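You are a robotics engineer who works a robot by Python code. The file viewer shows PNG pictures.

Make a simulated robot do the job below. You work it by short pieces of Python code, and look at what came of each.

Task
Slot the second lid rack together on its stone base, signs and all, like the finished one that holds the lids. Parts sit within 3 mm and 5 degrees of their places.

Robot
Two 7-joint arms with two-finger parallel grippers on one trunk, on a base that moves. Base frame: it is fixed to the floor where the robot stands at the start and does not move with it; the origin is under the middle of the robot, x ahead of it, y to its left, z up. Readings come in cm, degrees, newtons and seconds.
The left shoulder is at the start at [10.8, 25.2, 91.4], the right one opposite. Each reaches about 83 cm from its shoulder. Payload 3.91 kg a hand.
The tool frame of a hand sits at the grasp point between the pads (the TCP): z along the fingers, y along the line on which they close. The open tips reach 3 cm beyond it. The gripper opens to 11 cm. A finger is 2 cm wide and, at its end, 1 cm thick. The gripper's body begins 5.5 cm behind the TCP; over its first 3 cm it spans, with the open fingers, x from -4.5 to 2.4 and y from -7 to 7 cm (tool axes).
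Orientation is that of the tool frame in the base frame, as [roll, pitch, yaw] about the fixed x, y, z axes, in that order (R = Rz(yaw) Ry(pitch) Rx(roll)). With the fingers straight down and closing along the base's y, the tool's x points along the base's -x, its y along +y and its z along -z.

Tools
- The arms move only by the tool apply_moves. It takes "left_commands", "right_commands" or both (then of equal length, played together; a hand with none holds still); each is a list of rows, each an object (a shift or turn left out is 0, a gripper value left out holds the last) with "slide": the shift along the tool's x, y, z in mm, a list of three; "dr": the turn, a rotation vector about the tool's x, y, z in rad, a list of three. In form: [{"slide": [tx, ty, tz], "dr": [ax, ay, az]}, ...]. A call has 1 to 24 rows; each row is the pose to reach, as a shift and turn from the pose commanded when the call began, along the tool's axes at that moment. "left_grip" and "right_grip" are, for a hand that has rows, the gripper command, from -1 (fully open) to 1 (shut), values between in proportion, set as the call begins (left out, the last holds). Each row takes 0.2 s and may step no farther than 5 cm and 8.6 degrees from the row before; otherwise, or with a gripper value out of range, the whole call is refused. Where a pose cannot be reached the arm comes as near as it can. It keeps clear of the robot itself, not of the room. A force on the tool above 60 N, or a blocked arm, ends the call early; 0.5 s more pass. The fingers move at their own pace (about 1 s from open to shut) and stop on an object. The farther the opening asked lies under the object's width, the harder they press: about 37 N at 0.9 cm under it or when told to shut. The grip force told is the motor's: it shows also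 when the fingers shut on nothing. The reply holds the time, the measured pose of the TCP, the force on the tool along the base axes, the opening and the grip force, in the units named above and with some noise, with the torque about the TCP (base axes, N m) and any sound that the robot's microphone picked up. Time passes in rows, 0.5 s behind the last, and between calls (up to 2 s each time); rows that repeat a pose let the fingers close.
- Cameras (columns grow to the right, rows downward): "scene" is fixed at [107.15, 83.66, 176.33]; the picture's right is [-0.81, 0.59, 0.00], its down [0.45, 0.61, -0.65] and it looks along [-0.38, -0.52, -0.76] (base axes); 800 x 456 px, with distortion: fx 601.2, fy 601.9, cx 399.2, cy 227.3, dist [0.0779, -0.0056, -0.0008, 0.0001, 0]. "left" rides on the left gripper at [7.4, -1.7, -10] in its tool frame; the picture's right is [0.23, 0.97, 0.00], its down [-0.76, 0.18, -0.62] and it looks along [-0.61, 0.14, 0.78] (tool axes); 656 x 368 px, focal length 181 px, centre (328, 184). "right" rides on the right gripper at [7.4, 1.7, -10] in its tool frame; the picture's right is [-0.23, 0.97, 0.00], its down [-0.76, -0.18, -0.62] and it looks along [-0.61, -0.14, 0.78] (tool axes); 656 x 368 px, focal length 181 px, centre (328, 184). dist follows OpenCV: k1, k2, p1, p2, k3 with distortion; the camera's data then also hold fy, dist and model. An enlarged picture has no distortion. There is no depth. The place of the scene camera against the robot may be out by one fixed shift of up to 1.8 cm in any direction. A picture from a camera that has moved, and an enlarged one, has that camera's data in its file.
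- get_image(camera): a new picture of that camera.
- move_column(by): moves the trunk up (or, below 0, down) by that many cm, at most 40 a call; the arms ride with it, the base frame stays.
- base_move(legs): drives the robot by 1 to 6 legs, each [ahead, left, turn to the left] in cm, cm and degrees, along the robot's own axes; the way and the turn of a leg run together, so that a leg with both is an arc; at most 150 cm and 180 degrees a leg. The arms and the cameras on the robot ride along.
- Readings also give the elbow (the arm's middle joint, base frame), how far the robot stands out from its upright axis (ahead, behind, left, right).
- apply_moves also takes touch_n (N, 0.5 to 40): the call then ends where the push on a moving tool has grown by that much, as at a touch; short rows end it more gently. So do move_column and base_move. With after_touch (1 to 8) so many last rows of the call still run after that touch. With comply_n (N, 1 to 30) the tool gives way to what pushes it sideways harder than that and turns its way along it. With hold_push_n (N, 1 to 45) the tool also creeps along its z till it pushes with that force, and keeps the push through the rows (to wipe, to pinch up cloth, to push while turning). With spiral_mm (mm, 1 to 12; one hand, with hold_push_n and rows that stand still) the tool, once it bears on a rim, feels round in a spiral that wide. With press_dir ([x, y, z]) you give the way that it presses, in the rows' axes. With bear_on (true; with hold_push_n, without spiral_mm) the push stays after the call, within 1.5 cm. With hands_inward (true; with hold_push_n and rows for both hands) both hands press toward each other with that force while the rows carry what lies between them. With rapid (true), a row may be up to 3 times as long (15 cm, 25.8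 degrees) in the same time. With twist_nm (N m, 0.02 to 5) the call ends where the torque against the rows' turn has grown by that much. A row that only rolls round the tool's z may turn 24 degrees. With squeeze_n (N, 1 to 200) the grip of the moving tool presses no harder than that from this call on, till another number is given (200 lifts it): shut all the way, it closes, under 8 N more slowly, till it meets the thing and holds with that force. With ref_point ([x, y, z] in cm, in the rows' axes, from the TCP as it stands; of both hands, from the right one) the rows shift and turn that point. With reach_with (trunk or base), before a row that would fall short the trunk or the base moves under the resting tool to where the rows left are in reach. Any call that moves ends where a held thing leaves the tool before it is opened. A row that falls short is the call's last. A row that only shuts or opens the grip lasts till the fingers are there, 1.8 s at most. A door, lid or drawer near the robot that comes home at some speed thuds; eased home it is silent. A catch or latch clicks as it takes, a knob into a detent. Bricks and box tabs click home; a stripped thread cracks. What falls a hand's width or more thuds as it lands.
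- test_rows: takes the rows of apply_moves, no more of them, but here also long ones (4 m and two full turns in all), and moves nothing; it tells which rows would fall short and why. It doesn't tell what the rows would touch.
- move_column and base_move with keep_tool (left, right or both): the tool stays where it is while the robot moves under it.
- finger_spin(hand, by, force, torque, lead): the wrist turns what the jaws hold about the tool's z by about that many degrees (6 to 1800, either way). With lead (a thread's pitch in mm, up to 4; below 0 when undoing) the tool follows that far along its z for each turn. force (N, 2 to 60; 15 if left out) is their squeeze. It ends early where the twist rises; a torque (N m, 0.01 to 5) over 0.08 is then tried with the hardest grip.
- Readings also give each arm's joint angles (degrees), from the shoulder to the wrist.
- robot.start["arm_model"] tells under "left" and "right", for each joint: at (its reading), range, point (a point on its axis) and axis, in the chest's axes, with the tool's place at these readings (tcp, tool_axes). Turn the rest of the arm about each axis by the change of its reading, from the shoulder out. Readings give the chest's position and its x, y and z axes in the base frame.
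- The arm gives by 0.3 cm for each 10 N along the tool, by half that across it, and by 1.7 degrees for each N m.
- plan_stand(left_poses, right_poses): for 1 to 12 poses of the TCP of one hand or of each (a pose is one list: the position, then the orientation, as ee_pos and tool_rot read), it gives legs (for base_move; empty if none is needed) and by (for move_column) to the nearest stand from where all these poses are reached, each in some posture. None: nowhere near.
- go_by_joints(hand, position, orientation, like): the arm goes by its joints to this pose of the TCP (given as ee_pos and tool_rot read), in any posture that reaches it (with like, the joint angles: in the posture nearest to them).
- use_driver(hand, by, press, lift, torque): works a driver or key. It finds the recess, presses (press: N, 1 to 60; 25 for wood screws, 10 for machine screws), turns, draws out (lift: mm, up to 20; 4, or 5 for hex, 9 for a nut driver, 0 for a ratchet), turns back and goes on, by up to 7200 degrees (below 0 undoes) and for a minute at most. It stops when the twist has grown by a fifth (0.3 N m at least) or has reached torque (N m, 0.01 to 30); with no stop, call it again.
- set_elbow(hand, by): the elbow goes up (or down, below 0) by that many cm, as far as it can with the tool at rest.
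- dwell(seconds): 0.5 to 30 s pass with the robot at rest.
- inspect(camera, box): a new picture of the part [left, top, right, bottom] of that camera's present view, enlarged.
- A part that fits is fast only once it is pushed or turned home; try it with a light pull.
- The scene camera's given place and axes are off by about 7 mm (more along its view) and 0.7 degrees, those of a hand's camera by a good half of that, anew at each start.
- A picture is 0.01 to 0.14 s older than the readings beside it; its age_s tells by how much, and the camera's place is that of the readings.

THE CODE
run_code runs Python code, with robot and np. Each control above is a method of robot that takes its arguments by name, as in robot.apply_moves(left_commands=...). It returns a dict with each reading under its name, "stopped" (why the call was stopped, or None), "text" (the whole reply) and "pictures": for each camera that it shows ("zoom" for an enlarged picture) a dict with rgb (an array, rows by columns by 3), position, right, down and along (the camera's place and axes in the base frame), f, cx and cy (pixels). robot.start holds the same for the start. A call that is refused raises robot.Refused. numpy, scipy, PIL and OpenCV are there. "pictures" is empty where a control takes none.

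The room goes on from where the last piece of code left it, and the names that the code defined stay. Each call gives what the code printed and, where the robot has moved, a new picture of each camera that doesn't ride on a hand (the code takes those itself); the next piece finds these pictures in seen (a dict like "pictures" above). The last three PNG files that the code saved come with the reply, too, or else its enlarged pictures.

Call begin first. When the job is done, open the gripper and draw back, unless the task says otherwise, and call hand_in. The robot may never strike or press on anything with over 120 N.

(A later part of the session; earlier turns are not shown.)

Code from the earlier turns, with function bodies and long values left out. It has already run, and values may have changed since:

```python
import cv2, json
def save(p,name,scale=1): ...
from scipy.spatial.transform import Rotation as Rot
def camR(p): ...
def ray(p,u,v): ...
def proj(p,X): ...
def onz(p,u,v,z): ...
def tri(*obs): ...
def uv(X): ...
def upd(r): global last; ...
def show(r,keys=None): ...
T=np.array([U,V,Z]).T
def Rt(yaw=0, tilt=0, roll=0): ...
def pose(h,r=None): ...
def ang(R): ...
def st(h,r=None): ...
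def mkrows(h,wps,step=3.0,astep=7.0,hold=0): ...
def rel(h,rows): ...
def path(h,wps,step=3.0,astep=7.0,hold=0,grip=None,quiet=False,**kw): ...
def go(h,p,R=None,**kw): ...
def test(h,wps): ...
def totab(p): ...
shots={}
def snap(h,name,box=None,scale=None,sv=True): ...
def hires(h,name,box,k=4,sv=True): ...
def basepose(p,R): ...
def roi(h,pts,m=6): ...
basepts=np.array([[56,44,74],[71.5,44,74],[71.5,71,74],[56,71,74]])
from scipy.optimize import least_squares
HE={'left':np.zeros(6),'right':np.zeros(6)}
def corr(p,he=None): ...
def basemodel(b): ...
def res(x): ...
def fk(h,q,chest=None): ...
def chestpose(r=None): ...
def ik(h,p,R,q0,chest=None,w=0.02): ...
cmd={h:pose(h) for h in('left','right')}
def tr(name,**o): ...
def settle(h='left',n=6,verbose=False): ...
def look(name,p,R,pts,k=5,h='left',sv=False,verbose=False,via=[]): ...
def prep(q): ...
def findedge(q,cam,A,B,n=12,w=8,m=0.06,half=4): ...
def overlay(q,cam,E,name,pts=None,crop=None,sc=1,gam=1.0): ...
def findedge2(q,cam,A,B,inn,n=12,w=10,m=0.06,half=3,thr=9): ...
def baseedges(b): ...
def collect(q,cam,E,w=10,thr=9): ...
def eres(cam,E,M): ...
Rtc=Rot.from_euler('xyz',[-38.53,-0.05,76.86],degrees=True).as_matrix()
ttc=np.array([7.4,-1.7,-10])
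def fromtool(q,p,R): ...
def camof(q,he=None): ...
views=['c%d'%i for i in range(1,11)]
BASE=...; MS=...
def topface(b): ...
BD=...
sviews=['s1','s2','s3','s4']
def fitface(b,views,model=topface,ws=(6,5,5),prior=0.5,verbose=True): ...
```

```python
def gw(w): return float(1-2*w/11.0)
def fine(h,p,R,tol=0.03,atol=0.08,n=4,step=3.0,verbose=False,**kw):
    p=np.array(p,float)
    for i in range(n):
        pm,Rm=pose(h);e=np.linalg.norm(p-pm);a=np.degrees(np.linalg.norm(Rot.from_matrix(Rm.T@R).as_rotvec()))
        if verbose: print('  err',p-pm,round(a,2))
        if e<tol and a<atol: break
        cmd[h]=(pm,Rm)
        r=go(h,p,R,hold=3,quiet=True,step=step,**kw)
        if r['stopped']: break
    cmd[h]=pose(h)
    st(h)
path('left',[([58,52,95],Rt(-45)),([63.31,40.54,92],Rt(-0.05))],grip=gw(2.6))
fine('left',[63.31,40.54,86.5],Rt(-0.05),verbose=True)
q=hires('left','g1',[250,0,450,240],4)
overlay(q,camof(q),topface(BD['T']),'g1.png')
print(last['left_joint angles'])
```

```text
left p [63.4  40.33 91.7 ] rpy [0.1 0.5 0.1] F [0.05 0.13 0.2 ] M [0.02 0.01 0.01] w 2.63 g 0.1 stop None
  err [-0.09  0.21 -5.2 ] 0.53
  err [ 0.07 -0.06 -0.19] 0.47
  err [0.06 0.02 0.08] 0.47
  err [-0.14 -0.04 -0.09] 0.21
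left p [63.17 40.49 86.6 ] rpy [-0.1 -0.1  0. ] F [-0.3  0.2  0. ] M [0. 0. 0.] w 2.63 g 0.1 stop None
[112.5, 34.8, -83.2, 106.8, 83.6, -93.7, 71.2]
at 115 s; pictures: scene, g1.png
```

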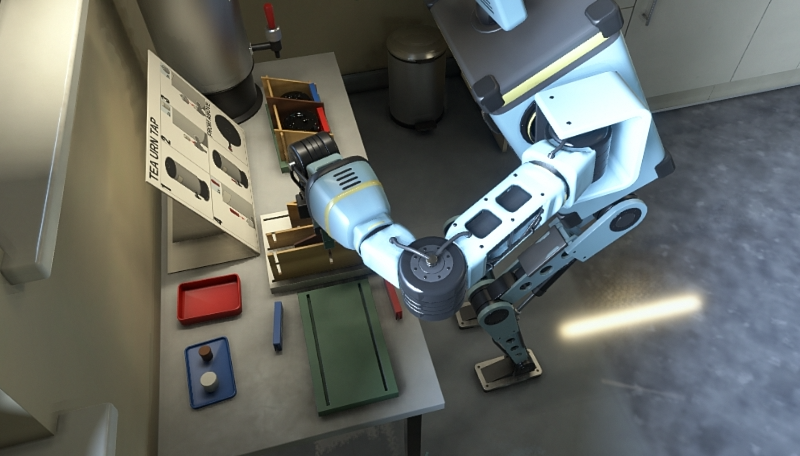

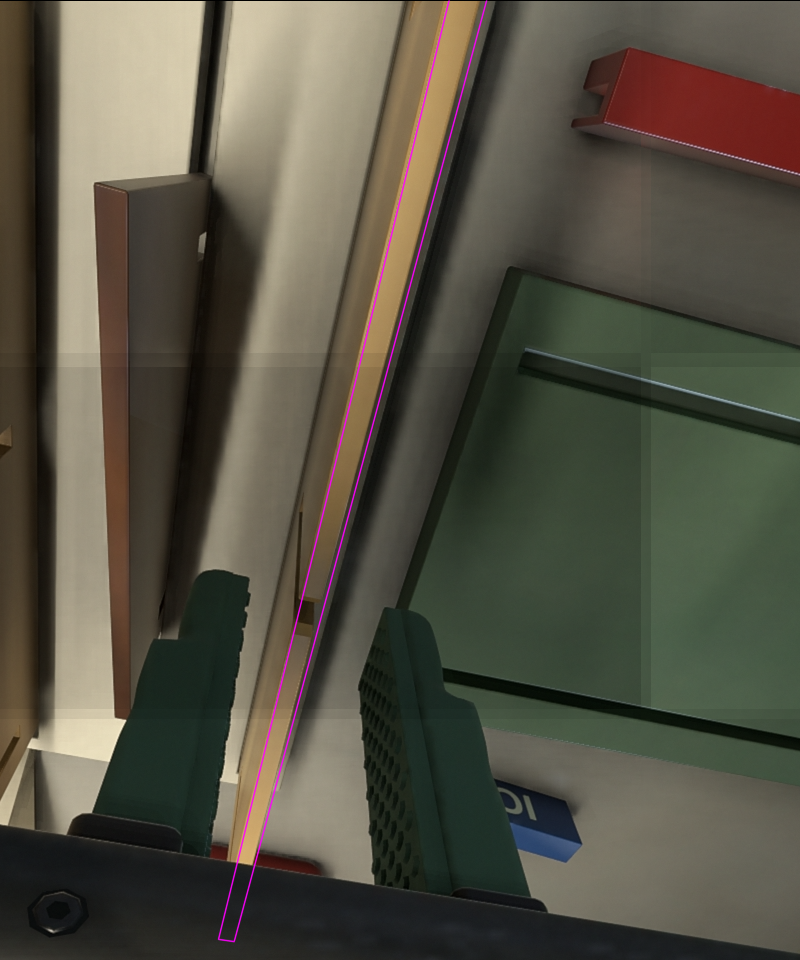

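```python
def nudge(h,d=(0,0,0),rot=(0,0,0),n=1,hold=1,quiet=False,grip=None,**kw):
    p0,R0_=cmd[h]=pose(h); d=np.array(d,float);rv=np.radians(rot)
    rows=[(p0+d*i/n,Rot.from_rotvec(rv*i/n).as_matrix()@R0_) for i in range(1,n+1)];rows+=[rows[-1]]*hold
    a={h+'_commands':rel(h,rows)}
    if grip is not None:a[h+'_grip']=grip
    r=upd(robot.apply_moves(**a,**kw));cmd[h]=pose(h)
    if not quiet: st(h)
    return r
for i in range(3): upd(robot.dwell(seconds=0.5));st('left')
print('zero');
for i in range(3): nudge('left')
print('u');
for d in(0.05,0.05,0.05,-0.05,-0.05,-0.05): nudge('left',(d,0,0))
print('v');
for d in(0.05,0.05,0.05,-0.05,-0.05,-0.05): nudge('left',(0,d,0))
print(last['text'])
```

```text
left p [63.17 40.49 86.6 ] rpy [-0.2  0.   0.1] F [ 0.8 -0.1 -0.7] M [-0.02  0.02  0.  ] w 2.63 g 0.1 stop None
left p [63.17 40.49 86.6 ] rpy [-0.2  0.   0.1] F [-0.95 -0.83  0.8 ] M [-0.01  0.02 -0.01] w 2.63 g 0.0 stop None
left p [63.17 40.49 86.6 ] rpy [-0.2  0.   0.1] F [-0.45  0.03  0.7 ] M [ 0.02 -0.04  0.02] w 2.63 g 0.1 stop None
zero
left p [63.17 40.5  86.6 ] rpy [-0.2  0.   0.1] F [ 0.63  0.05 -0.2 ] M [ 0.04 -0.01  0.01] w 2.63 g 0.0 stop None
left p [63.17 40.49 86.6 ] rpy [-0.2  0.   0.1] F [-1.05 -0.33 -0.8 ] M [ 0.02 -0.01 -0.03] w 2.63 g 0.0 stop None
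left p [63.17 40.49 86.6 ] rpy [-0.2  0.   0.1] F [ 0.65 -0.27 -0.5 ] M [-0.01 -0.02  0.  ] w 2.63 g 0.1 stop None
u
left p [63.17 40.49 86.6 ] rpy [-0.2  0.   0.1] F [ 0.94  0.61 -0.1 ] M [-0.01  0.01  0.02] w 2.63 g 0.2 stop None
left p [63.17 40.49 86.6 ] rpy [-0.2  0.   0.1] F [-0.05  0.63 -1.  ] M [ 0.03 -0.02 -0.01] w 2.63 g 0.1 stop None
left p [63.17 40.49 86.6 ] rpy [-0.2  0.   0.1] F [-0.4  0.7  0.1] M [-0.01  0.03  0.04] w 2.63 g 0.0 stop None
left p [63.17 40.49 86.6 ] rpy [-0.2  0.   0.1] F [ 0.9 -0.6  0.6] M [-0.03 -0.01  0.02] w 2.63 g 0.0 stop None
left p [63.12 40.64 86.67] rpy [-0.1 -0.1  0. ] F [-0.38 -0.38 -0.1 ] M [ 0.01  0.04 -0.01] w 2.63 g 0.0 stop None
left p [63.   40.56 86.52] rpy [-0.1  0.   0. ] F [0.33 0.25 0.4 ] M [ 0.02 -0.    0.02] w 2.63 g 0.1 stop None
v
left p [63.   40.65 86.63] rpy [-0.1 -0.1  0.2] F [ 0.19 -0.46  0.4 ] M [-0.01 -0.    0.  ] w 2.63 g 0.0 stop None
left p [63.   40.65 86.62] rpy [-0.2 -0.2 -0. ] F [-0.48 -0.42 -0.1 ] M [0.03 0.01 0.  ] w 2.63 g 0.1 stop None
left p [63.04 40.72 86.56] rpy [-0.1 -0.1  0.2] F [0.07 0.35 0.2 ] M [0.02 0.01 0.02] w 2.63 g 0.1 stop None
left p [63.03 40.72 86.55] rpy [-0.1 -0.1  0.2] F [ 0.52 -0.22  1.  ] M [ 0.02  0.01 -0.02] w 2.63 g 0.1 stop None
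left p [63.2  40.56 86.56] rpy [-0.1 -0.1  0.2] F [ 0.48 -0.12  0.4 ] M [ 0.01 -0.02  0.01] w 2.63 g 0.1 stop None
left p [63.21 40.56 86.56] rpy [-0.1 -0.1  0.2] F [ 0.28  0.12 -0.4 ] M [-0.01  0.01  0.  ] w 2.63 g 0.0 stop None
time_s: 124.4
left_ee_pos: [73.94, 13.15, 86.56]
left_tool_rot: [-179.9, 0.1, 157.6]
left_contact_force: [0.3, 0.0, -0.4]
left_moment: [-0.01, 0.01, 0.0]
left_gripper_width: 2.63
left_grasp_force: 0.0
left_joint angles: [112.5, 34.9, -83.1, 107.1, 83.6, -93.7, 71.3]
left_elbow: [73.03, 43.74, 103.67]
right_ee_pos: [40.67, -24.36, 112.16]
right_tool_rot: [-179.9, 0.2, 157.4]
right_contact_force: [-0.6, 0.6, 0.0]
right_moment: [0.03, 0.01, 0.0]
right_gripper_width: 11.01
right_grasp_force: 0.1
right_joint angles: [168.1, 72.6, -94.3, 124.8, -53.5, 113.8, -120.1]
right_elbow: [17.45, -39.01, 117.25]
left joints allow a turn about the tool's z of: [240.0, -100.0]
trunk travel left (down, up): [-34.3, 17.1]
robot x, y, heading: [23.65, 18.69, -22.4]
stands out: [53.4, 30.8, 48.3, 62.9]
chest position: [28.89, 17.01, 108.88]
chest axes: [[0.7913, -0.3245, -0.5182], [0.3795, 0.9252, 0.0], [0.4795, -0.1967, 0.8552]]
at 124 s; pictures: scene
```

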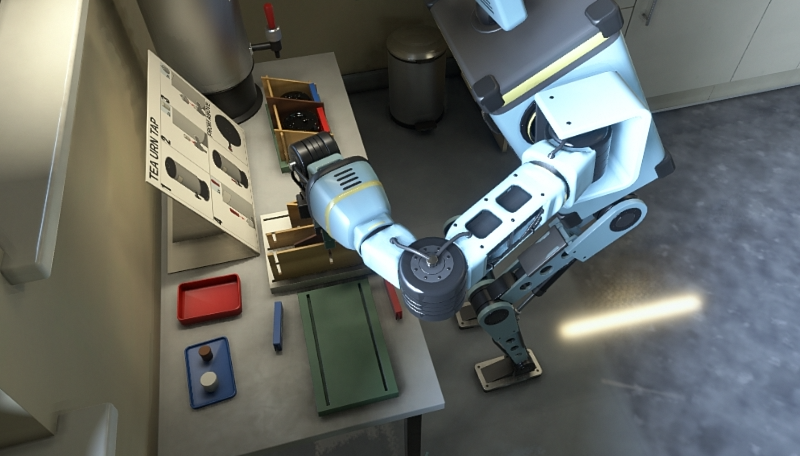

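```python
def campose(h='left'):
    q=totab(robot.get_image(camera=h)['pictures'][h]);R=camR(q)@Rtc.T
    return q['position']-R@ttc,R
c=np.zeros(3);p0=pose('left')[0];c0=campose()[0]
for d in [(0.1,0,0)]*5+[(-0.1,0,0)]*5+[(0,0.1,0)]*4+[(0,-0.1,0)]*4:
    nudge('left',d,quiet=True);c+=d
    print(c,pose('left')[0]-p0-c,ang(pose('left')[1]),campose()[0]-c0-c,last['left_joint angles'])
```

```text
[0.1 0.  0. ] [-0.14  0.04 -0.06] [-0.1 -0.1  0.2] [ 0.04 -0.16 -0.07] [112.5, 34.8, -83.1, 106.8, 83.6, -93.7, 71.2]
[0.2 0.  0. ] [-0.06 -0.08  0.  ] [-0.1 -0.1  0.2] [ 0.12 -0.07 -0.07] [112.5, 34.6, -83.1, 106.4, 83.5, -93.7, 71.0]
[0.3 0.  0. ] [-0.15 -0.09  0.01] [-0.1 -0.1  0.2] [ 0.02 -0.07 -0.06] [112.5, 34.6, -83.1, 106.4, 83.5, -93.7, 70.9]
[0.4 0.  0. ] [-0.07 -0.07 -0.08] [-0.1 -0.2  0.2] [ 0.08 -0.17  0.04] [113.7, 34.6, -84.3, 106.1, 84.3, -92.9, 70.8]
[0.5 0.  0. ] [-0.12 -0.09 -0.07] [-0.1 -0.1  0.2] [ 0.1   0.04 -0.01] [113.7, 34.6, -84.3, 105.9, 84.3, -92.9, 70.5]
[0.4 0.  0. ] [-0.16  0.06 -0.04] [-0.1 -0.1  0.2] [ 0.05 -0.05 -0.11] [113.7, 34.7, -84.3, 106.1, 84.3, -92.9, 70.7]
[0.3 0.  0. ] [-0.12  0.14  0.09] [-0.1 -0.1  0.2] [ 0.17  0.12 -0.  ] [113.6, 34.9, -84.2, 106.5, 84.3, -93.0, 70.9]
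[0.2 0.  0. ] [-0.16  0.01 -0.22] [-0.1 -0.1  0.2] [ 0.18  0.02 -0.15] [113.5, 34.9, -84.3, 106.7, 84.2, -92.9, 71.1]
[0.1 0.  0. ] [-0.27  0.01 -0.08] [-0.2 -0.2 -0. ] [ 0.06 -0.03 -0.05] [113.6, 34.9, -84.2, 107.0, 84.2, -93.0, 71.3]
[0. 0. 0.] [-0.24 -0.06 -0.01] [-0.2 -0.1  0. ] [ 0.01 -0.15 -0.04] [113.5, 34.9, -84.3, 107.2, 84.1, -92.9, 71.5]
[0.  0.1 0. ] [-0.08 -0.16 -0.13] [-0.1  0.   0.1] [-0.03 -0.07 -0.19] [113.4, 35.0, -84.2, 107.2, 84.1, -92.9, 71.4]
[0.  0.2 0. ] [-0.08 -0.02 -0.23] [-0.1  0.   0.1] [-0.03 -0.06 -0.29] [113.3, 35.2, -84.3, 107.2, 84.0, -92.9, 71.3]
[0.  0.3 0. ] [-0.06 -0.03 -0.22] [-0.1  0.   0.1] [ 0.13  0.08 -0.28] [113.3, 35.5, -84.2, 107.2, 84.0, -92.8, 71.1]
[0.  0.4 0. ] [-0.02 -0.02 -0.15] [-0.1  0.   0.1] [ 0.11 -0.04 -0.09] [113.4, 35.6, -84.1, 107.3, 84.1, -92.9, 70.9]
[0.  0.3 0. ] [-0.09  0.13 -0.06] [-0.1  0.  -0.1] [ 0.14 -0.03 -0.04] [113.4, 35.5, -84.1, 107.3, 84.1, -93.0, 71.0]
[0.  0.2 0. ] [0.04 0.09 0.02] [-0.1  0.   0.1] [ 0.24  0.01 -0.16] [113.4, 35.2, -84.1, 107.0, 84.1, -93.0, 71.0]
[0.  0.1 0. ] [-0.03  0.03 -0.02] [-0.1  0.   0.1] [ 0.17 -0.06  0.07] [113.4, 35.0, -84.0, 107.0, 84.2, -93.1, 71.3]
[0. 0. 0.] [ 0.03 -0.11  0.04] [-0.1  0.   0.1] [ 0.21 -0.19 -0.08] [113.5, 34.8, -84.0, 106.7, 84.2, -93.1, 71.2]
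at 134 s; pictures: scene
```

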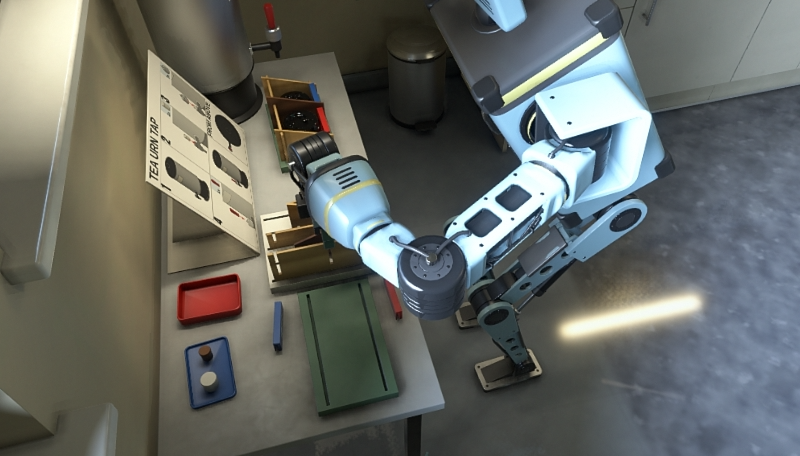

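```python
box=[350,55,459,116]
def grab(): return robot.inspect(camera='left',box=box)['pictures']['zoom']
z0=totab(grab());z0['cam']='left';g0=cv2.cvtColor(z0['rgb'],cv2.COLOR_RGB2GRAY).astype(np.float32)
X=basemodel(BASE)['fRf'];px=proj(z0,X)[0];print(px)
x0,y0=int(px[0])-40,int(px[1])-40;tpl=g0[y0:y0+80,x0:x0+80]
c=np.zeros(3);p0=pose('left')[0];Xr=onz(z0,x0+40,y0+40,73.8)
for d in [(0.05,0,0)]*6+[(-0.05,0,0)]*6+[(0,0.05,0)]*5+[(0,-0.05,0)]*5:
    nudge('left',d,quiet=True);c+=d
    g=cv2.cvtColor(grab()['rgb'],cv2.COLOR_RGB2GRAY).astype(np.float32)
    m=cv2.matchTemplate(g,tpl,cv2.TM_CCOEFF_NORMED);j,i=np.unravel_index(m.argmax(),m.shape)
    di=0.5*(m[j,i-1]-m[j,i+1])/(m[j,i-1]-2*m[j,i]+m[j,i+1]);dj=0.5*(m[j-1,i]-m[j+1,i])/(m[j-1,i]-2*m[j,i]+m[j+1,i])
    print('cmd',c[:2],'seen',(Xr-onz(z0,i+di+40,j+dj+40,73.8))[:2],'meas',(pose('left')[0]-p0))
save(z0,'o.png')
```

```text
[196.53 171.93]
cmd [0.05 0.  ] seen [-0.01 -0.03] meas [-0.02  0.08 -0.17]
cmd [0.1 0. ] seen [0.02 0.06] meas [ 0.01  0.13 -0.13]
cmd [0.15 0.  ] seen [0.11 0.03] meas [ 0.15  0.25 -0.17]
cmd [0.2 0. ] seen [0.12 0.03] meas [ 0.15  0.25 -0.17]
cmd [0.25 0.  ] seen [0.12 0.03] meas [ 0.14  0.23 -0.16]
cmd [0.3 0. ] seen [0.26 0.03] meas [ 0.32  0.11 -0.08]
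cmd [0.25 0.  ] seen [0.17 0.05] meas [ 0.13  0.25 -0.03]
cmd [0.2 0. ] seen [0.16 0.04] meas [ 0.13  0.26 -0.03]
cmd [0.15 0.  ] seen [0.16 0.06] meas [ 0.13  0.26 -0.03]
cmd [0.1 0. ] seen [0.17 0.06] meas [ 0.13  0.26 -0.02]
cmd [0.05 0.  ] seen [0.02 0.06] meas [ 0.02  0.14 -0.16]
cmd [0. 0.] seen [0.02 0.08] meas [ 0.02  0.14 -0.16]
cmd [0.   0.05] seen [0.02 0.07] meas [ 0.03  0.14 -0.16]
cmd [0.  0.1] seen [-0.02  0.15] meas [0.08 0.3  0.01]
cmd [0.   0.15] seen [-0.06  0.2 ] meas [-0.09  0.29 -0.08]
cmd [0.  0.2] seen [-0.16  0.2 ] meas [-0.16  0.25 -0.07]
cmd [0.   0.25] seen [-0.14  0.32] meas [-0.06  0.36 -0.06]
cmd [0.  0.2] seen [-0.05  0.3 ] meas [ 0.05  0.3  -0.07]
cmd [0.   0.15] seen [-0.08  0.14] meas [-0.05  0.29 -0.02]
cmd [0.  0.1] seen [-0.09  0.15] meas [-0.06  0.29 -0.02]
cmd [0.   0.05] seen [-0.11  0.05] meas [-0.08  0.13 -0.13]
cmd [0. 0.] seen [-0.11  0.05] meas [-0.08  0.13 -0.13]
at 146 s; pictures: scene, o.png
```

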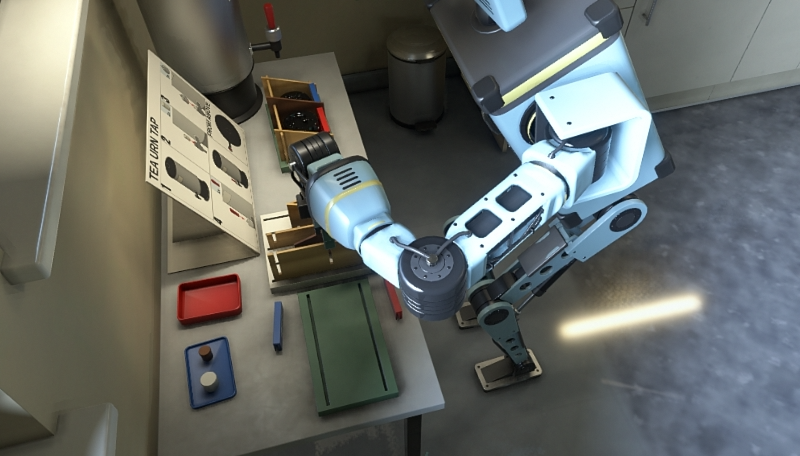

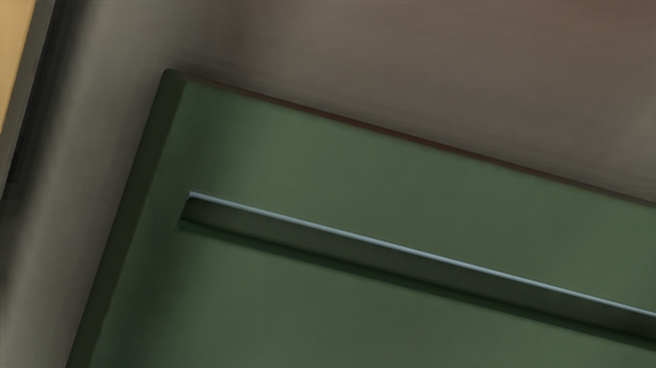

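```python
def err(h,p,R):
    pm,Rm=pose(h); return np.array(p)-pm,np.degrees(Rot.from_matrix(R@Rm.T).as_rotvec())
def fine(h,p,R,tol=(0.06,0.06,0.15),atol=0.15,n=8,step=3.0,verbose=False,gain=0.7,**kw):
    p=np.array(p,float)
    for i in range(n):
        e,a=err(h,p,R)
        if verbose: print('  err',e,a)
        if np.all(np.abs(e)<tol) and np.all(np.abs(a)<atol): break
        if np.linalg.norm(e)>0.4 or np.linalg.norm(a)>1.0:
            cmd[h]=pose(h); r=go(h,p,R,hold=2,quiet=True,step=step,**kw)
        else: r=nudge(h,e*gain,a*gain,quiet=True,**kw)
        if r['stopped']: break
    cmd[h]=pose(h)
    st(h)
cmd['left']=pose('left')
go('left',[63.31,40.54,81.7],Rt(-0.05),step=1.0,touch_n=6)
fine('left',[63.31,40.54,81.7],Rt(-0.05),verbose=True)
nudge('left',n=1,hold=5,grip=1.0)
GR=pose('left')
q=hires('left','g2',[250,0,450,240],4)
```

```text
left p [63.35 40.76 81.93] rpy [-0.2 -0.1 -0.5] F [0.38 0.38 0.4 ] M [-0.    0.01 -0.01] w 2.63 g 0.1 stop None
  err [-0.04 -0.22 -0.23] [0.2  0.1  0.45]
  err [ 0.02 -0.11  0.12] [-0.   -0.4  -0.05]
  err [ 0.05  0.11 -0.14] [-0.4   0.2  -0.15]
  err [-0.04 -0.09  0.07] [ 0.1   0.1  -0.25]
  err [0.06 0.1  0.  ] [0.1  0.1  0.35]
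  err [-0.12  0.09 -0.07] [-0.1  -0.4  -0.05]
  err [-0.01  0.09  0.  ] [-0.    0.1  -0.25]
  err [-0.01  0.09  0.01] [-0.    0.1  -0.25]
left p [63.3  40.65 81.47] rpy [-0.1 -0.1 -0.3] F [-0.86  0.51 -0.2 ] M [-0.01  0.02 -0.02] w 2.63 g 0.1 stop None
left p [63.3  40.59 81.46] rpy [-0.4 -0.1 -0.1] F [-0.06 -2.19  0.5 ] M [-0.15 -0.03  0.2 ] w 0.44 g 37.0 stop None
at 154 s; pictures: scene, g2.png
```

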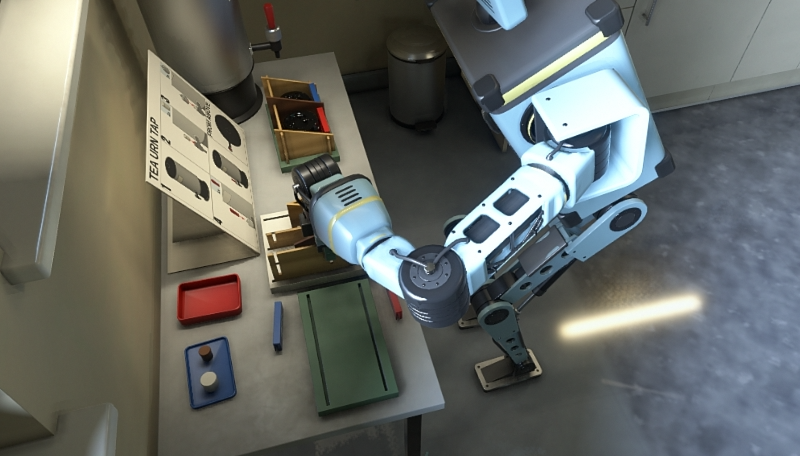

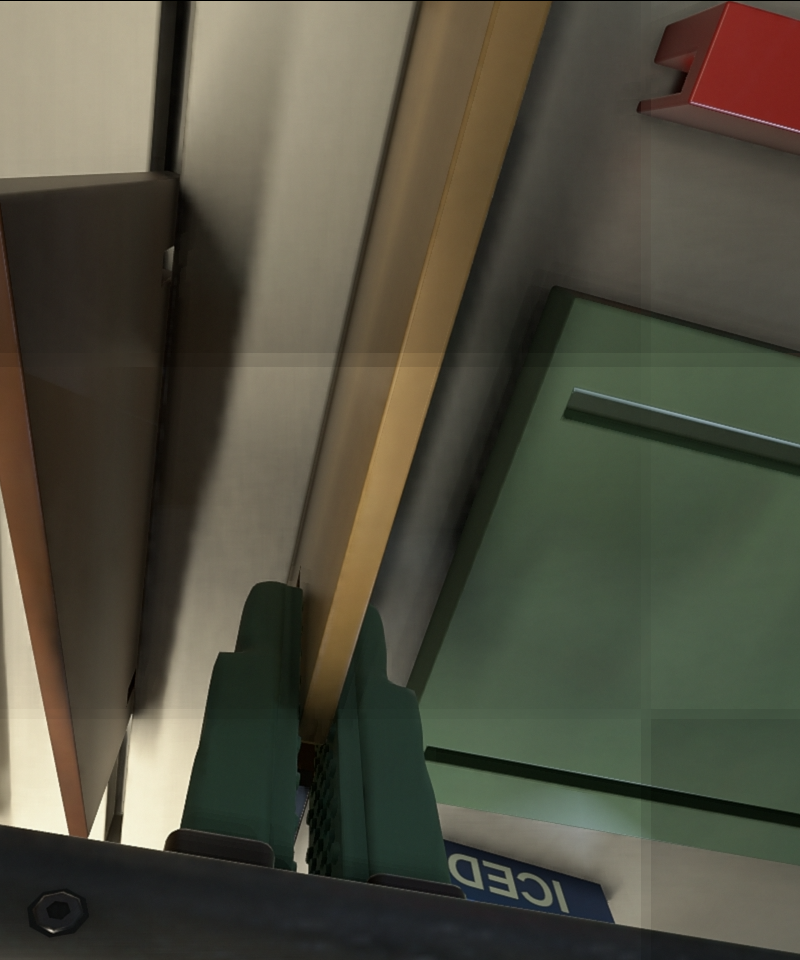

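```python
nudge('left',(0,0,1.0),n=4,hold=1)
nudge('left',(0,0,2.0),n=4,hold=1)
nudge('left',(0,0,4.0),n=3,hold=1)
q=hires('left','g3',[250,0,450,240],4)
```

```text
left p [63.25 40.71 82.58] rpy [-0.5 -0.1 -0. ] F [ 0.38 -2.22 -0.7 ] M [-0.19 -0.01  0.21] w 0.44 g 37.2 stop None
left p [63.1  40.69 84.67] rpy [-0.1  0.  -0.4] F [ 0.08 -0.18 -0.9 ] M [0.03 0.   0.  ] w 0.44 g 37.0 stop None
left p [63.   40.65 88.66] rpy [-0.1  0.  -0.4] F [ 0.64 -0.49 -1.1 ] M [0.01 0.   0.02] w 0.44 g 37.3 stop None
at 158 s; pictures: scene, g3.png
```

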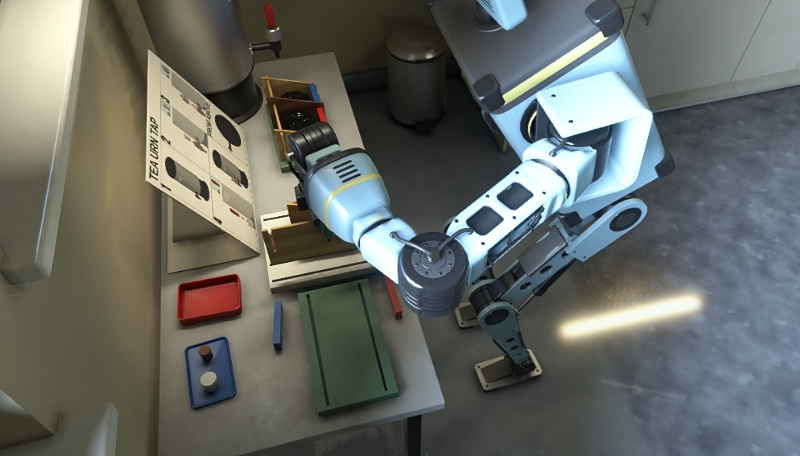

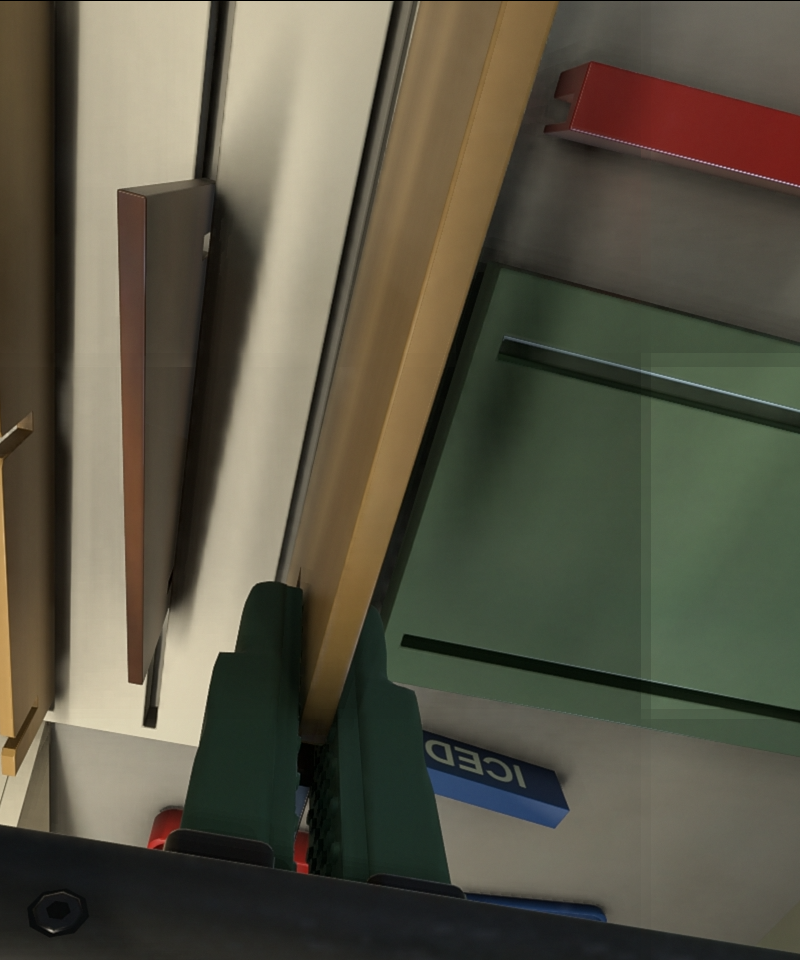

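```python
def toolcam(q): return corr(fromtool(q,np.zeros(3),np.eye(3)))
def edge_in_tool(q,y,z,inn,xs=(2.0,8.0),w=14,thr=7,n=10):
    cam=toolcam(q);A=np.array([xs[0],y,z]);B=np.array([xs[1],y,z])
    out=np.array([onz(cam,*c,z) for t,c,nm in findedge2(q,cam,A,B,np.array([0,inn,0.]),n=n,w=w,thr=thr)])
    k,b=np.polyfit(out[:,0],out[:,1],1);return len(out),round(b,3),round(np.degrees(k),2),np.std(out[:,1]-k*out[:,0]-b).round(3)
q=shots['g3']
print('top+',edge_in_tool(q,0.25,-0.92,-1));print('top-',edge_in_tool(q,-0.25,-0.92,1));print('bot-',edge_in_tool(q,-0.25,9.46,1,xs=(-2,9),w=10))
E=[(np.array([-12,y,z]),np.array([9,y,z])) for y,z in((0.25,-0.92),(-0.25,-0.92),(-0.25,9.46))]
overlay(q,toolcam(q),E,'o.png')
# table height from the base's vertical corner edges
c=camof(shots['c10'])
for z in(71.8,72.0,72.2): 
    X=basemodel(BASE)['FL'].copy();X[2]=z;print(z,proj(c,X))
save(dict(rgb=shots['c10']['rgb'][60:160,230:350]),'o2.png',6)
```

```text
top+ (10, np.float64(0.195), np.float64(0.38), np.float64(0.017))
top- (10, np.float64(-0.205), np.float64(-0.23), np.float64(0.025))
bot- (10, np.float64(-0.158), np.float64(-0.27), np.float64(0.059))
71.8 [[265.95  86.94]]
72.0 [[267.43  86.48]]
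72.2 [[268.94  86.  ]]
at 158 s; pictures: o.png, o2.png
```

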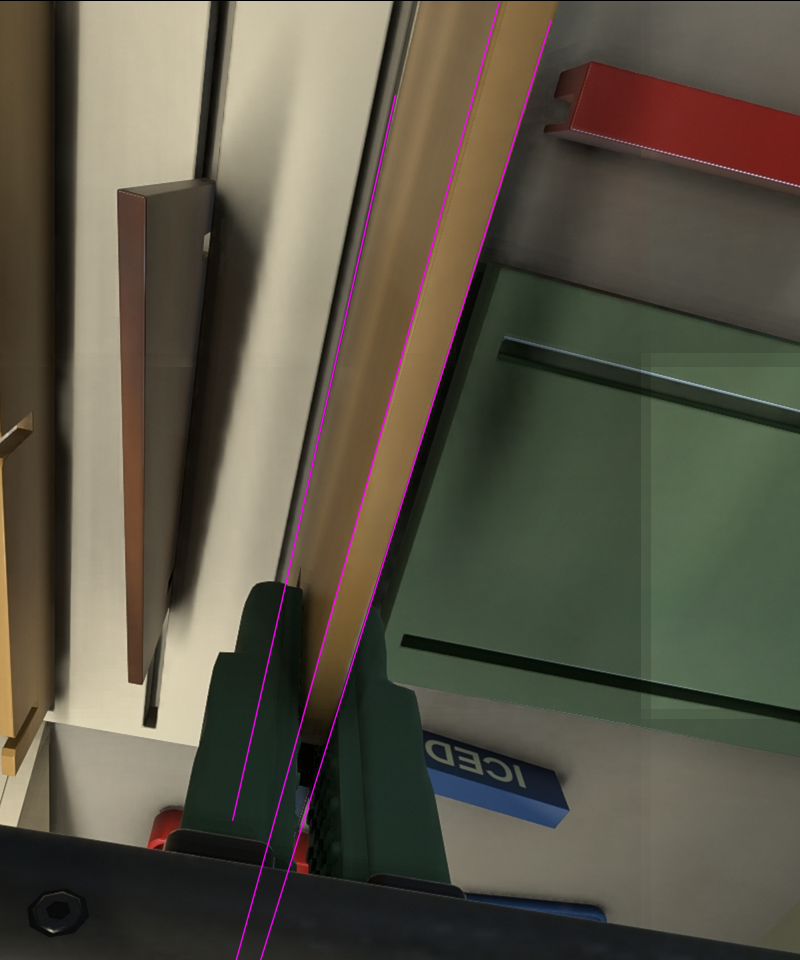

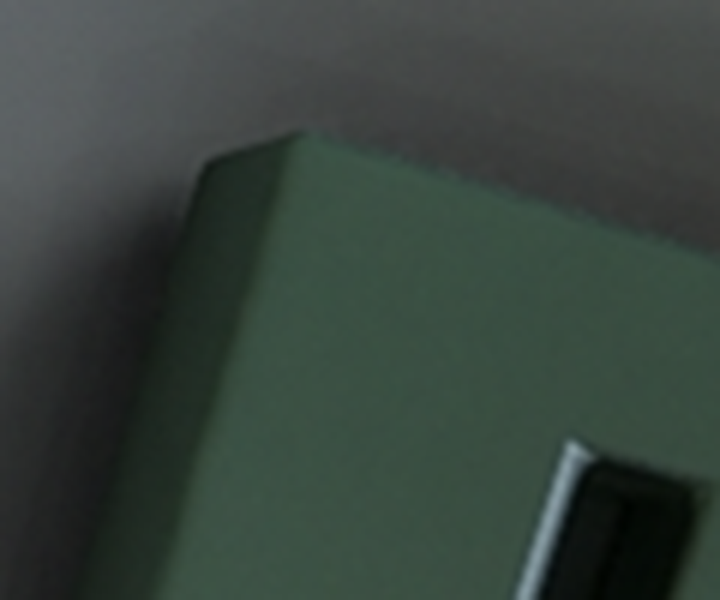

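```python
def groove(s):
    y=np.radians(BASE[3]);return np.array([BASE[0]+s*BASE[6]/2*np.cos(y),BASE[1]+s*BASE[6]/2*np.sin(y)])
gb,gf=groove(1),groove(-1);print(gb,gf)
Rg=Rt(-90+BASE[3])
cmd['left']=pose('left')
path('left',[([65,57.6,89],Rt(0)),([gb[0],gb[1],88],Rg)],step=2.5,astep=6)
HB=9.66
fine('left',[gb[0],gb[1],73.8+HB+0.8],Rg,step=1.0,verbose=True)
q=hires('left','p1',[250,0,450,240],4)
overlay(q,camof(q),baseedges(BASE),'p1.png')
z=snap('scene','sz',box=[280,270,420,420])
```

```text
[69.04 57.61] [58.46 57.55]
left p [69.21 57.39 87.96] rpy [ -0.1   0.  -89.9] F [ 0.35  0.47 -0.4 ] M [-0.01  0.03 -0.01] w 0.44 g 37.4 stop None
  err [-0.16  0.22 -3.7 ] [ 0.   -0.1   0.21]
  err [ 0.03 -0.1   0.02] [ 0.1  -0.2   0.01]
  err [-0.03 -0.1   0.02] [-0.2   0.1  -0.29]
  err [-0.01 -0.09 -0.07] [-0.2   0.1  -0.29]
  err [-0.05  0.19 -0.07] [-0.2   0.2   0.21]
  err [ 0.02 -0.11  0.04] [ 0.3  -0.1   0.21]
  err [ 0.03  0.06 -0.09] [ 0.3  -0.1  -0.29]
  err [ 0.04  0.09 -0.06] [-0.3   0.1   0.21]
left p [69.21 57.61 84.02] rpy [  0.1   0.3 -89.8] F [ 0.08  0.58 -0.9 ] M [-0.02 -0.01 -0.01] w 0.44 g 37.1 stop None
at 168 s; pictures: scene, p1.png, sz.png
```

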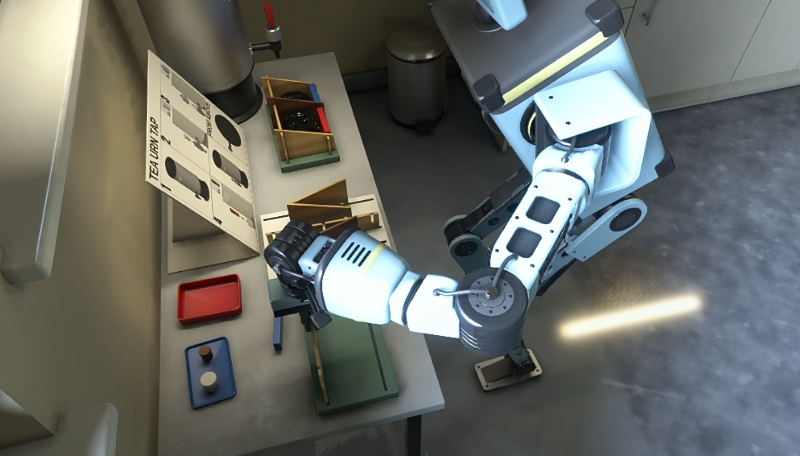

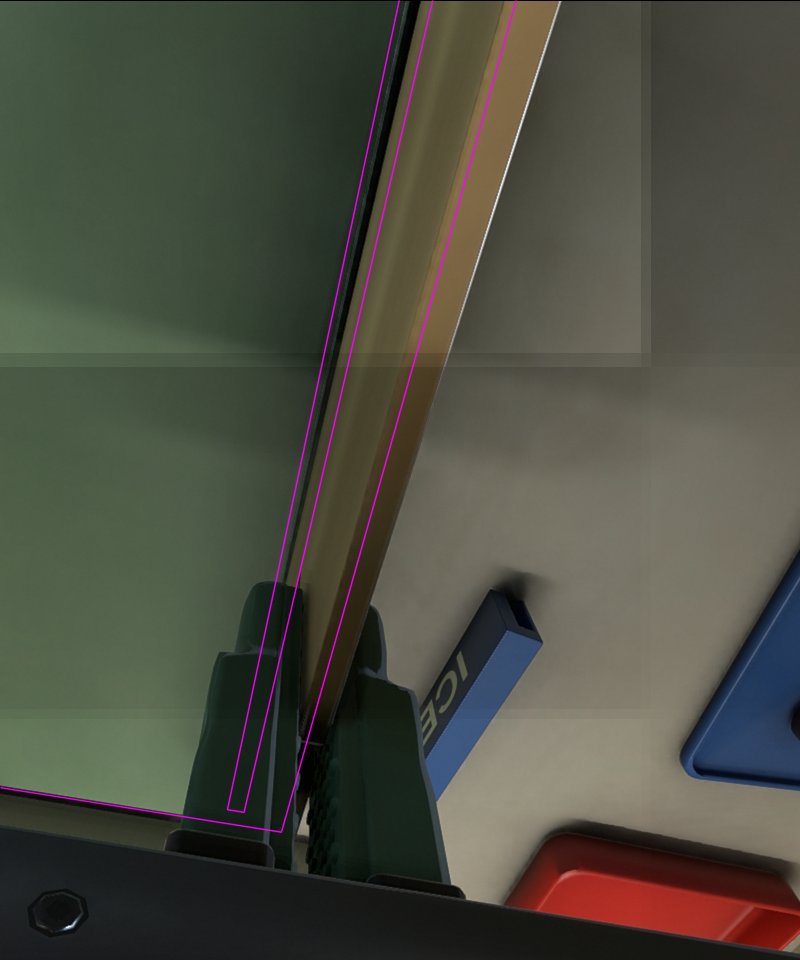

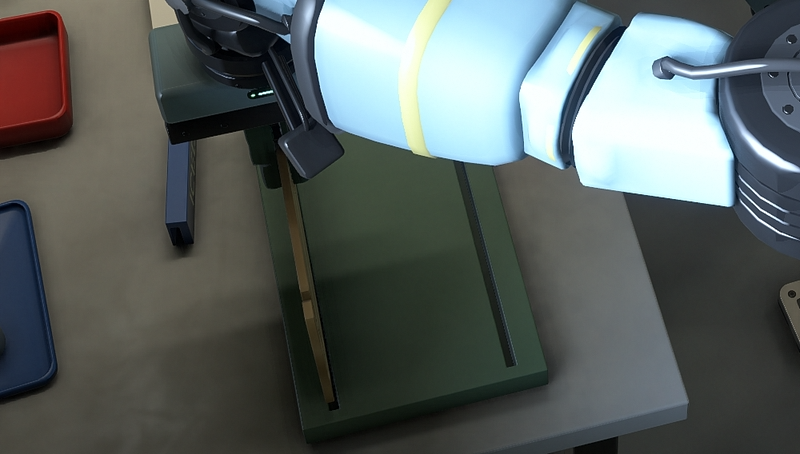

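```python
def ptof(h,c): 
    p,R=pose(h);return p+R@np.array(c,float)
def finept(h,c,X,R,tol=(0.05,0.15,0.15),atol=0.45,n=10,gain=0.7,verbose=False,step=1.0,**kw):
    c=np.array(c,float);X=np.array(X,float)
    for i in range(n):
        pm,Rm=pose(h);e=X-ptof(h,c);a=np.degrees(Rot.from_matrix(R@Rm.T).as_rotvec())
        if verbose: print('  err',e,a)
        if np.all(np.abs(e)<tol) and np.all(np.abs(a)<atol): break
        if np.linalg.norm(e)>0.5 or np.linalg.norm(a)>1.0:
            cmd[h]=pose(h); r=go(h,X-R@c,R,hold=2,quiet=True,step=step,astep=3,**kw)
        else:
            aa=np.where(np.abs(a)>0.25,a*0.5,0)
            r=nudge(h,e*gain-np.cross(np.radians(aa),Rm@c),aa,quiet=True,**kw)
        if r['stopped']: print(r['stopped']);break
    cmd[h]=pose(h); print('pt',ptof(h,c),'err',X-ptof(h,c),end=' | ');st(h)
def gpt(s,l,z):
    y=np.radians(BASE[3]);g=groove(s);return np.array([g[0]-l*np.sin(y),g[1]+l*np.cos(y),z])
C=np.array([12.05,0.04,HB])
nudge('left',(0,0,0.5),quiet=True)
finept('left',C,gpt(1,11.6,74.1),Rt(-90+BASE[3],2),verbose=True)
q=hires('left','p1',[300,0,400,160],6)
overlay(q,camof(q),baseedges(BASE),'p1.png')
z=snap('scene','sz',box=[300,370,370,420])
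```

```text
err [-0.19 -0.54 -0.98] [-2.3   0.09  0.11]
  err [0.15 0.07 0.07] [ 0.3  -0.2  -0.08]
  err [-0.08 -0.2   0.08] [ 0.2  -0.2  -0.08]
  err [-0.02  0.05 -0.06] [ 0.2  -0.2  -0.08]
pt [69.01 69.16 74.16] err [-0.02  0.05 -0.06] | left p [69.08 57.49 84.28] rpy [ -0.2  -2.2 -89.6] F [-0.28 -0.12 -1.1 ] M [ 0.02 -0.    0.  ] w 0.44 g 37.2 stop None
at 170 s; pictures: scene, p1.png, sz.png
```

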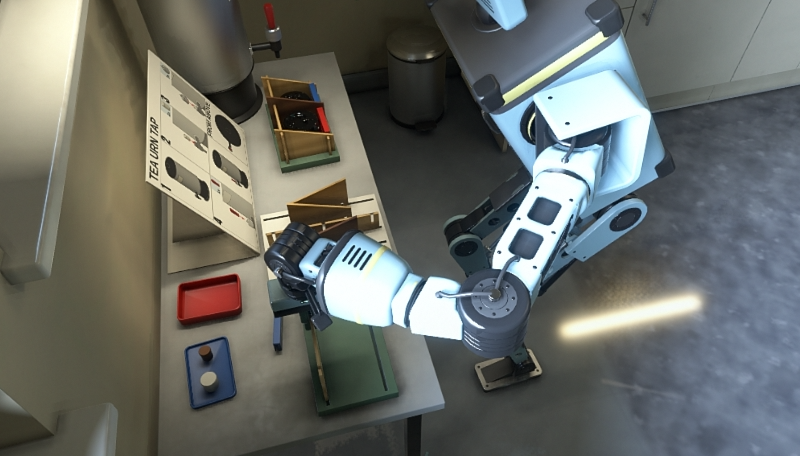

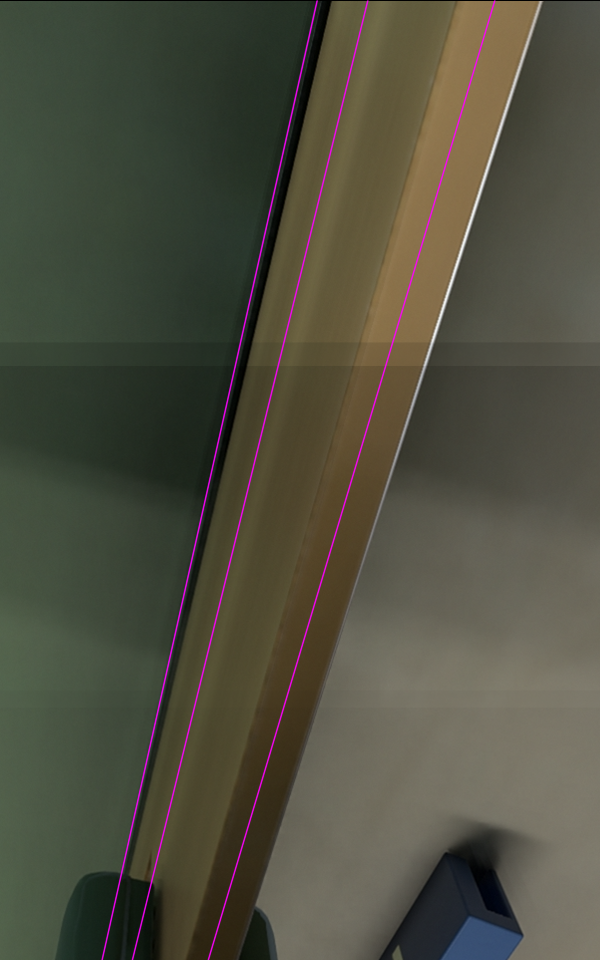

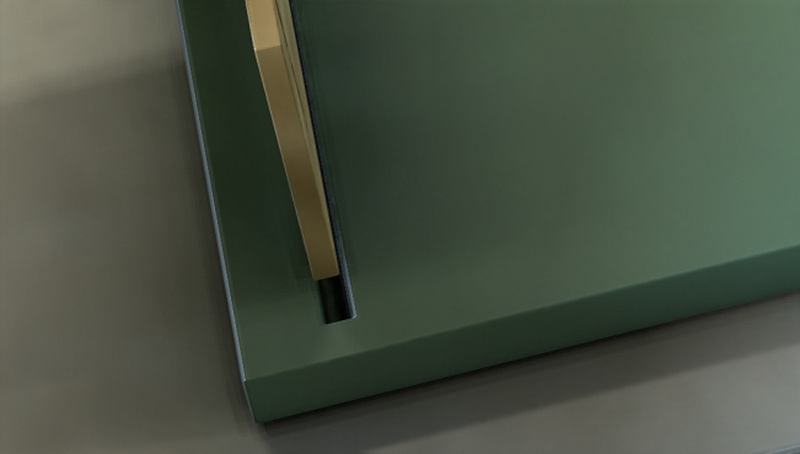

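```python
C=np.array([12.05,0.12,HB])
finept('left',C,gpt(1,11.6,74.1),Rt(-90+BASE[3],2),verbose=True)
z=snap('scene','sz0',box=[300,370,370,420])
nudge('left',(0,0,-0.8),n=8,hold=1,touch_n=3)
print(ptof('left',C))
z=snap('scene','sz',box=[300,370,370,420])
```

```text
err [-0.1   0.05 -0.06] [ 0.2  -0.2  -0.08]
  err [-0.07  0.   -0.03] [ 0.2  -0.1   0.02]
  err [ 0.09  0.13 -0.09] [ 0.2  -0.1  -0.08]
  err [-0.02  0.06  0.15] [ 0.2  -0.2  -0.08]
pt [69.   69.15 73.95] err [-0.02  0.06  0.15] | left p [69.   57.48 84.07] rpy [ -0.2  -2.2 -89.6] F [-0.25  0.33 -1.2 ] M [ 0.01  0.02 -0.01] w 0.44 g 37.0 stop None
left p [69.02 57.58 83.26] rpy [ -0.2  -2.2 -89.6] F [-0.94 -0.61 -1.4 ] M [0.03 0.02 0.01] w 0.44 g 36.7 stop None
[69.03 69.25 73.14]
at 174 s; pictures: scene, sz0.png, sz.png
```

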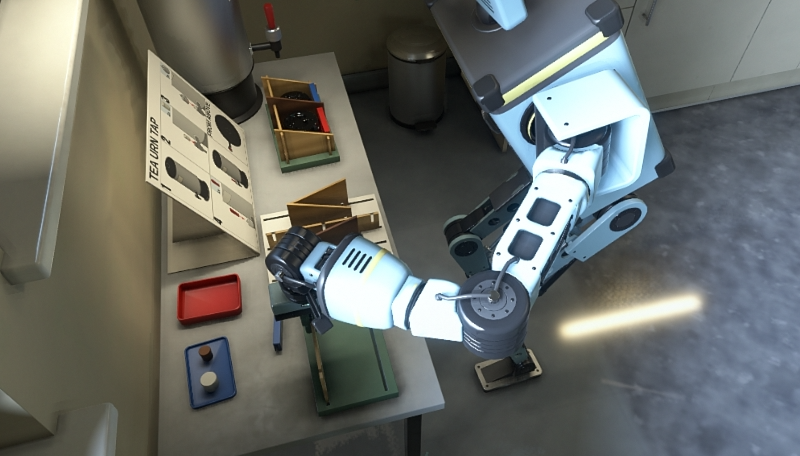

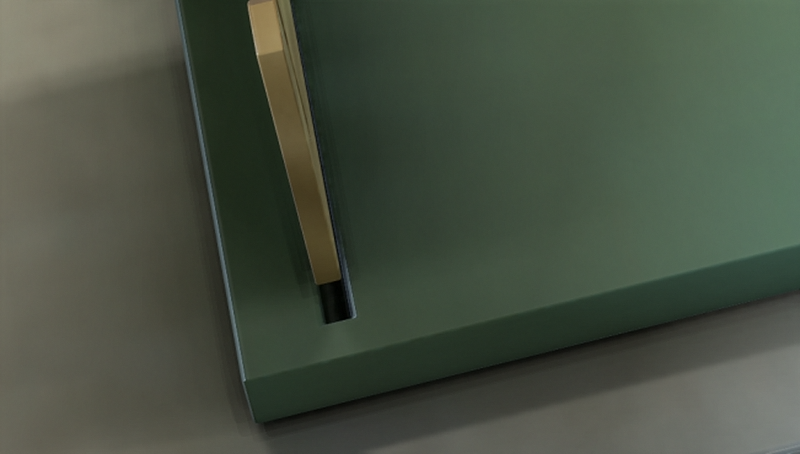

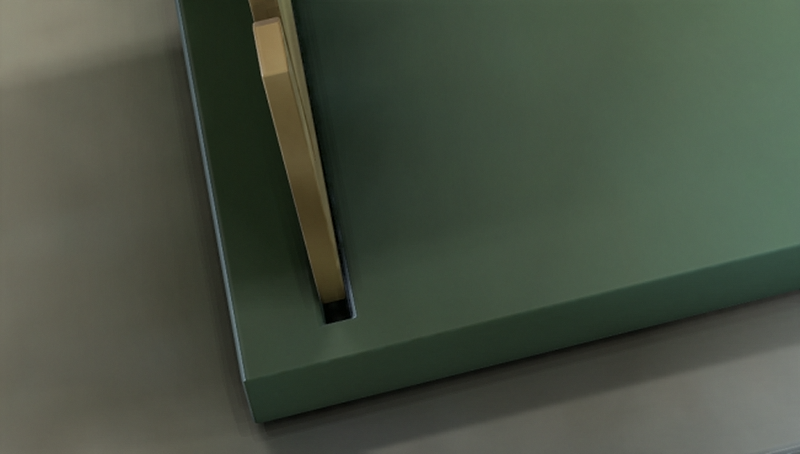

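```python
def F(h='left',t=0.6):
    upd(robot.dwell(seconds=t));st(h)
F()
for i in range(6):
    r=nudge('left',(0,0.12,0),n=1,hold=3)
    f=T.T@np.array(r['left_contact_force']);print(ptof('left',C))
    if f[1]<-1.2: break
z=snap('scene','sz',box=[300,370,370,420])
```

```text
left p [69.02 57.58 83.27] rpy [ -0.2  -2.2 -89.6] F [-0.47 -0.95 -1.  ] M [ 0.03 -0.01 -0.03] w 0.44 g 37.4 stop None
left p [69.07 57.64 83.33] rpy [ -0.2  -2.2 -89.6] F [-0.35  0.07 -1.7 ] M [-0.    0.03  0.  ] w 0.44 g 36.8 stop None
[69.08 69.31 73.21]
left p [69.07 57.77 83.22] rpy [ -0.2  -2.2 -89.6] F [-0.28 -0.12 -0.9 ] M [-0.01 -0.01  0.  ] w 0.44 g 36.3 stop None
[69.08 69.44 73.1 ]
left p [69.04 57.82 83.22] rpy [ -0.2  -2.2 -89.6] F [-0.12 -0.48  0.  ] M [-0.02  0.05  0.07] w 0.44 g 37.0 stop None
[69.05 69.49 73.1 ]
left p [68.84 58.09 83.29] rpy [ -0.1  -2.3 -89.7] F [-0.11 -0.26 -0.3 ] M [0.01 0.   0.  ] w 0.44 g 37.0 stop None
[68.89 69.74 73.15]
left p [68.79 58.11 83.31] rpy [  0.1  -2.4 -89.8] F [ 0.61 -2.78 -0.5 ] M [-0.08 -0.05 -0.04] w 0.44 g 36.3 stop None
[68.89 69.74 73.15]
at 179 s; pictures: scene, sz.png
```

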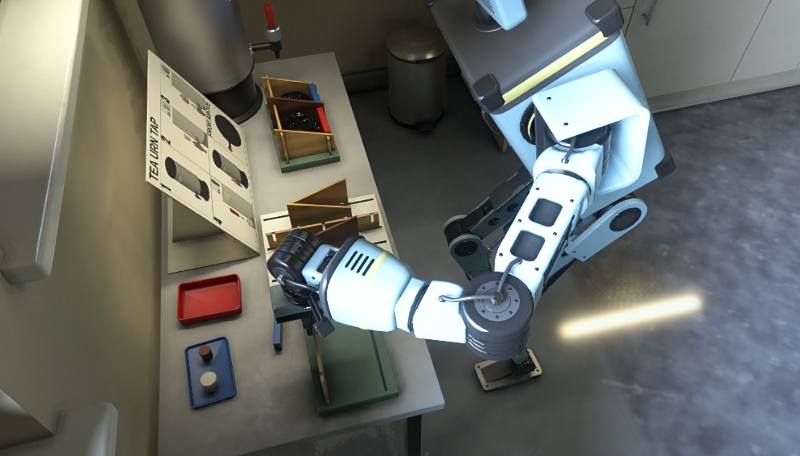

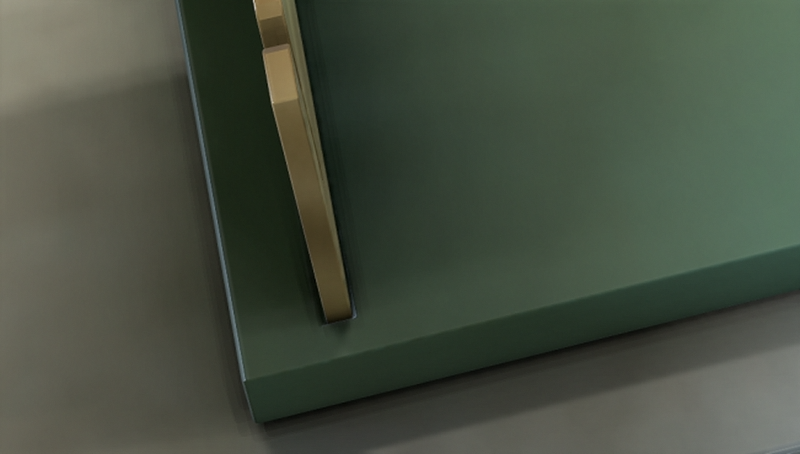

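```python
def pivot(h,c,rot,d=(0,0,0),n=6,hold=1,**kw):
    p0,R0_=cmd[h]=pose(h);X=p0+R0_@np.array(c,float);rv=np.radians(rot);d=np.array(d,float)
    rows=[]
    for i in range(1,n+1):
        Rd=Rot.from_rotvec(rv*i/n).as_matrix();rows.append((X+d*i/n+Rd@(p0-X),Rd@R0_))
    rows+=[rows[-1]]*hold
    r=upd(robot.apply_moves(**{h+'_commands':rel(h,rows)},**kw));cmd[h]=pose(h);print(ptof(h,c),end=' | ');st(h);return r
pivot('left',C,(2.1,0,0),d=(0.05,-0.03,0),n=8,touch_n=4)
F()
```

```text
[68.94 69.81 73.11] | left p [68.91 57.76 82.77] rpy [  0.1   0.  -89.5] F [ 1.53 -0.55  0.6 ] M [-0.07 -0.16  0.07] w 0.44 g 37.2 stop None
left p [68.91 57.76 82.76] rpy [  0.1   0.  -89.5] F [ 2.57 -1.75  0.8 ] M [-0.06 -0.22  0.07] w 0.44 g 37.3 stop None
at 182 s; pictures: scene
```

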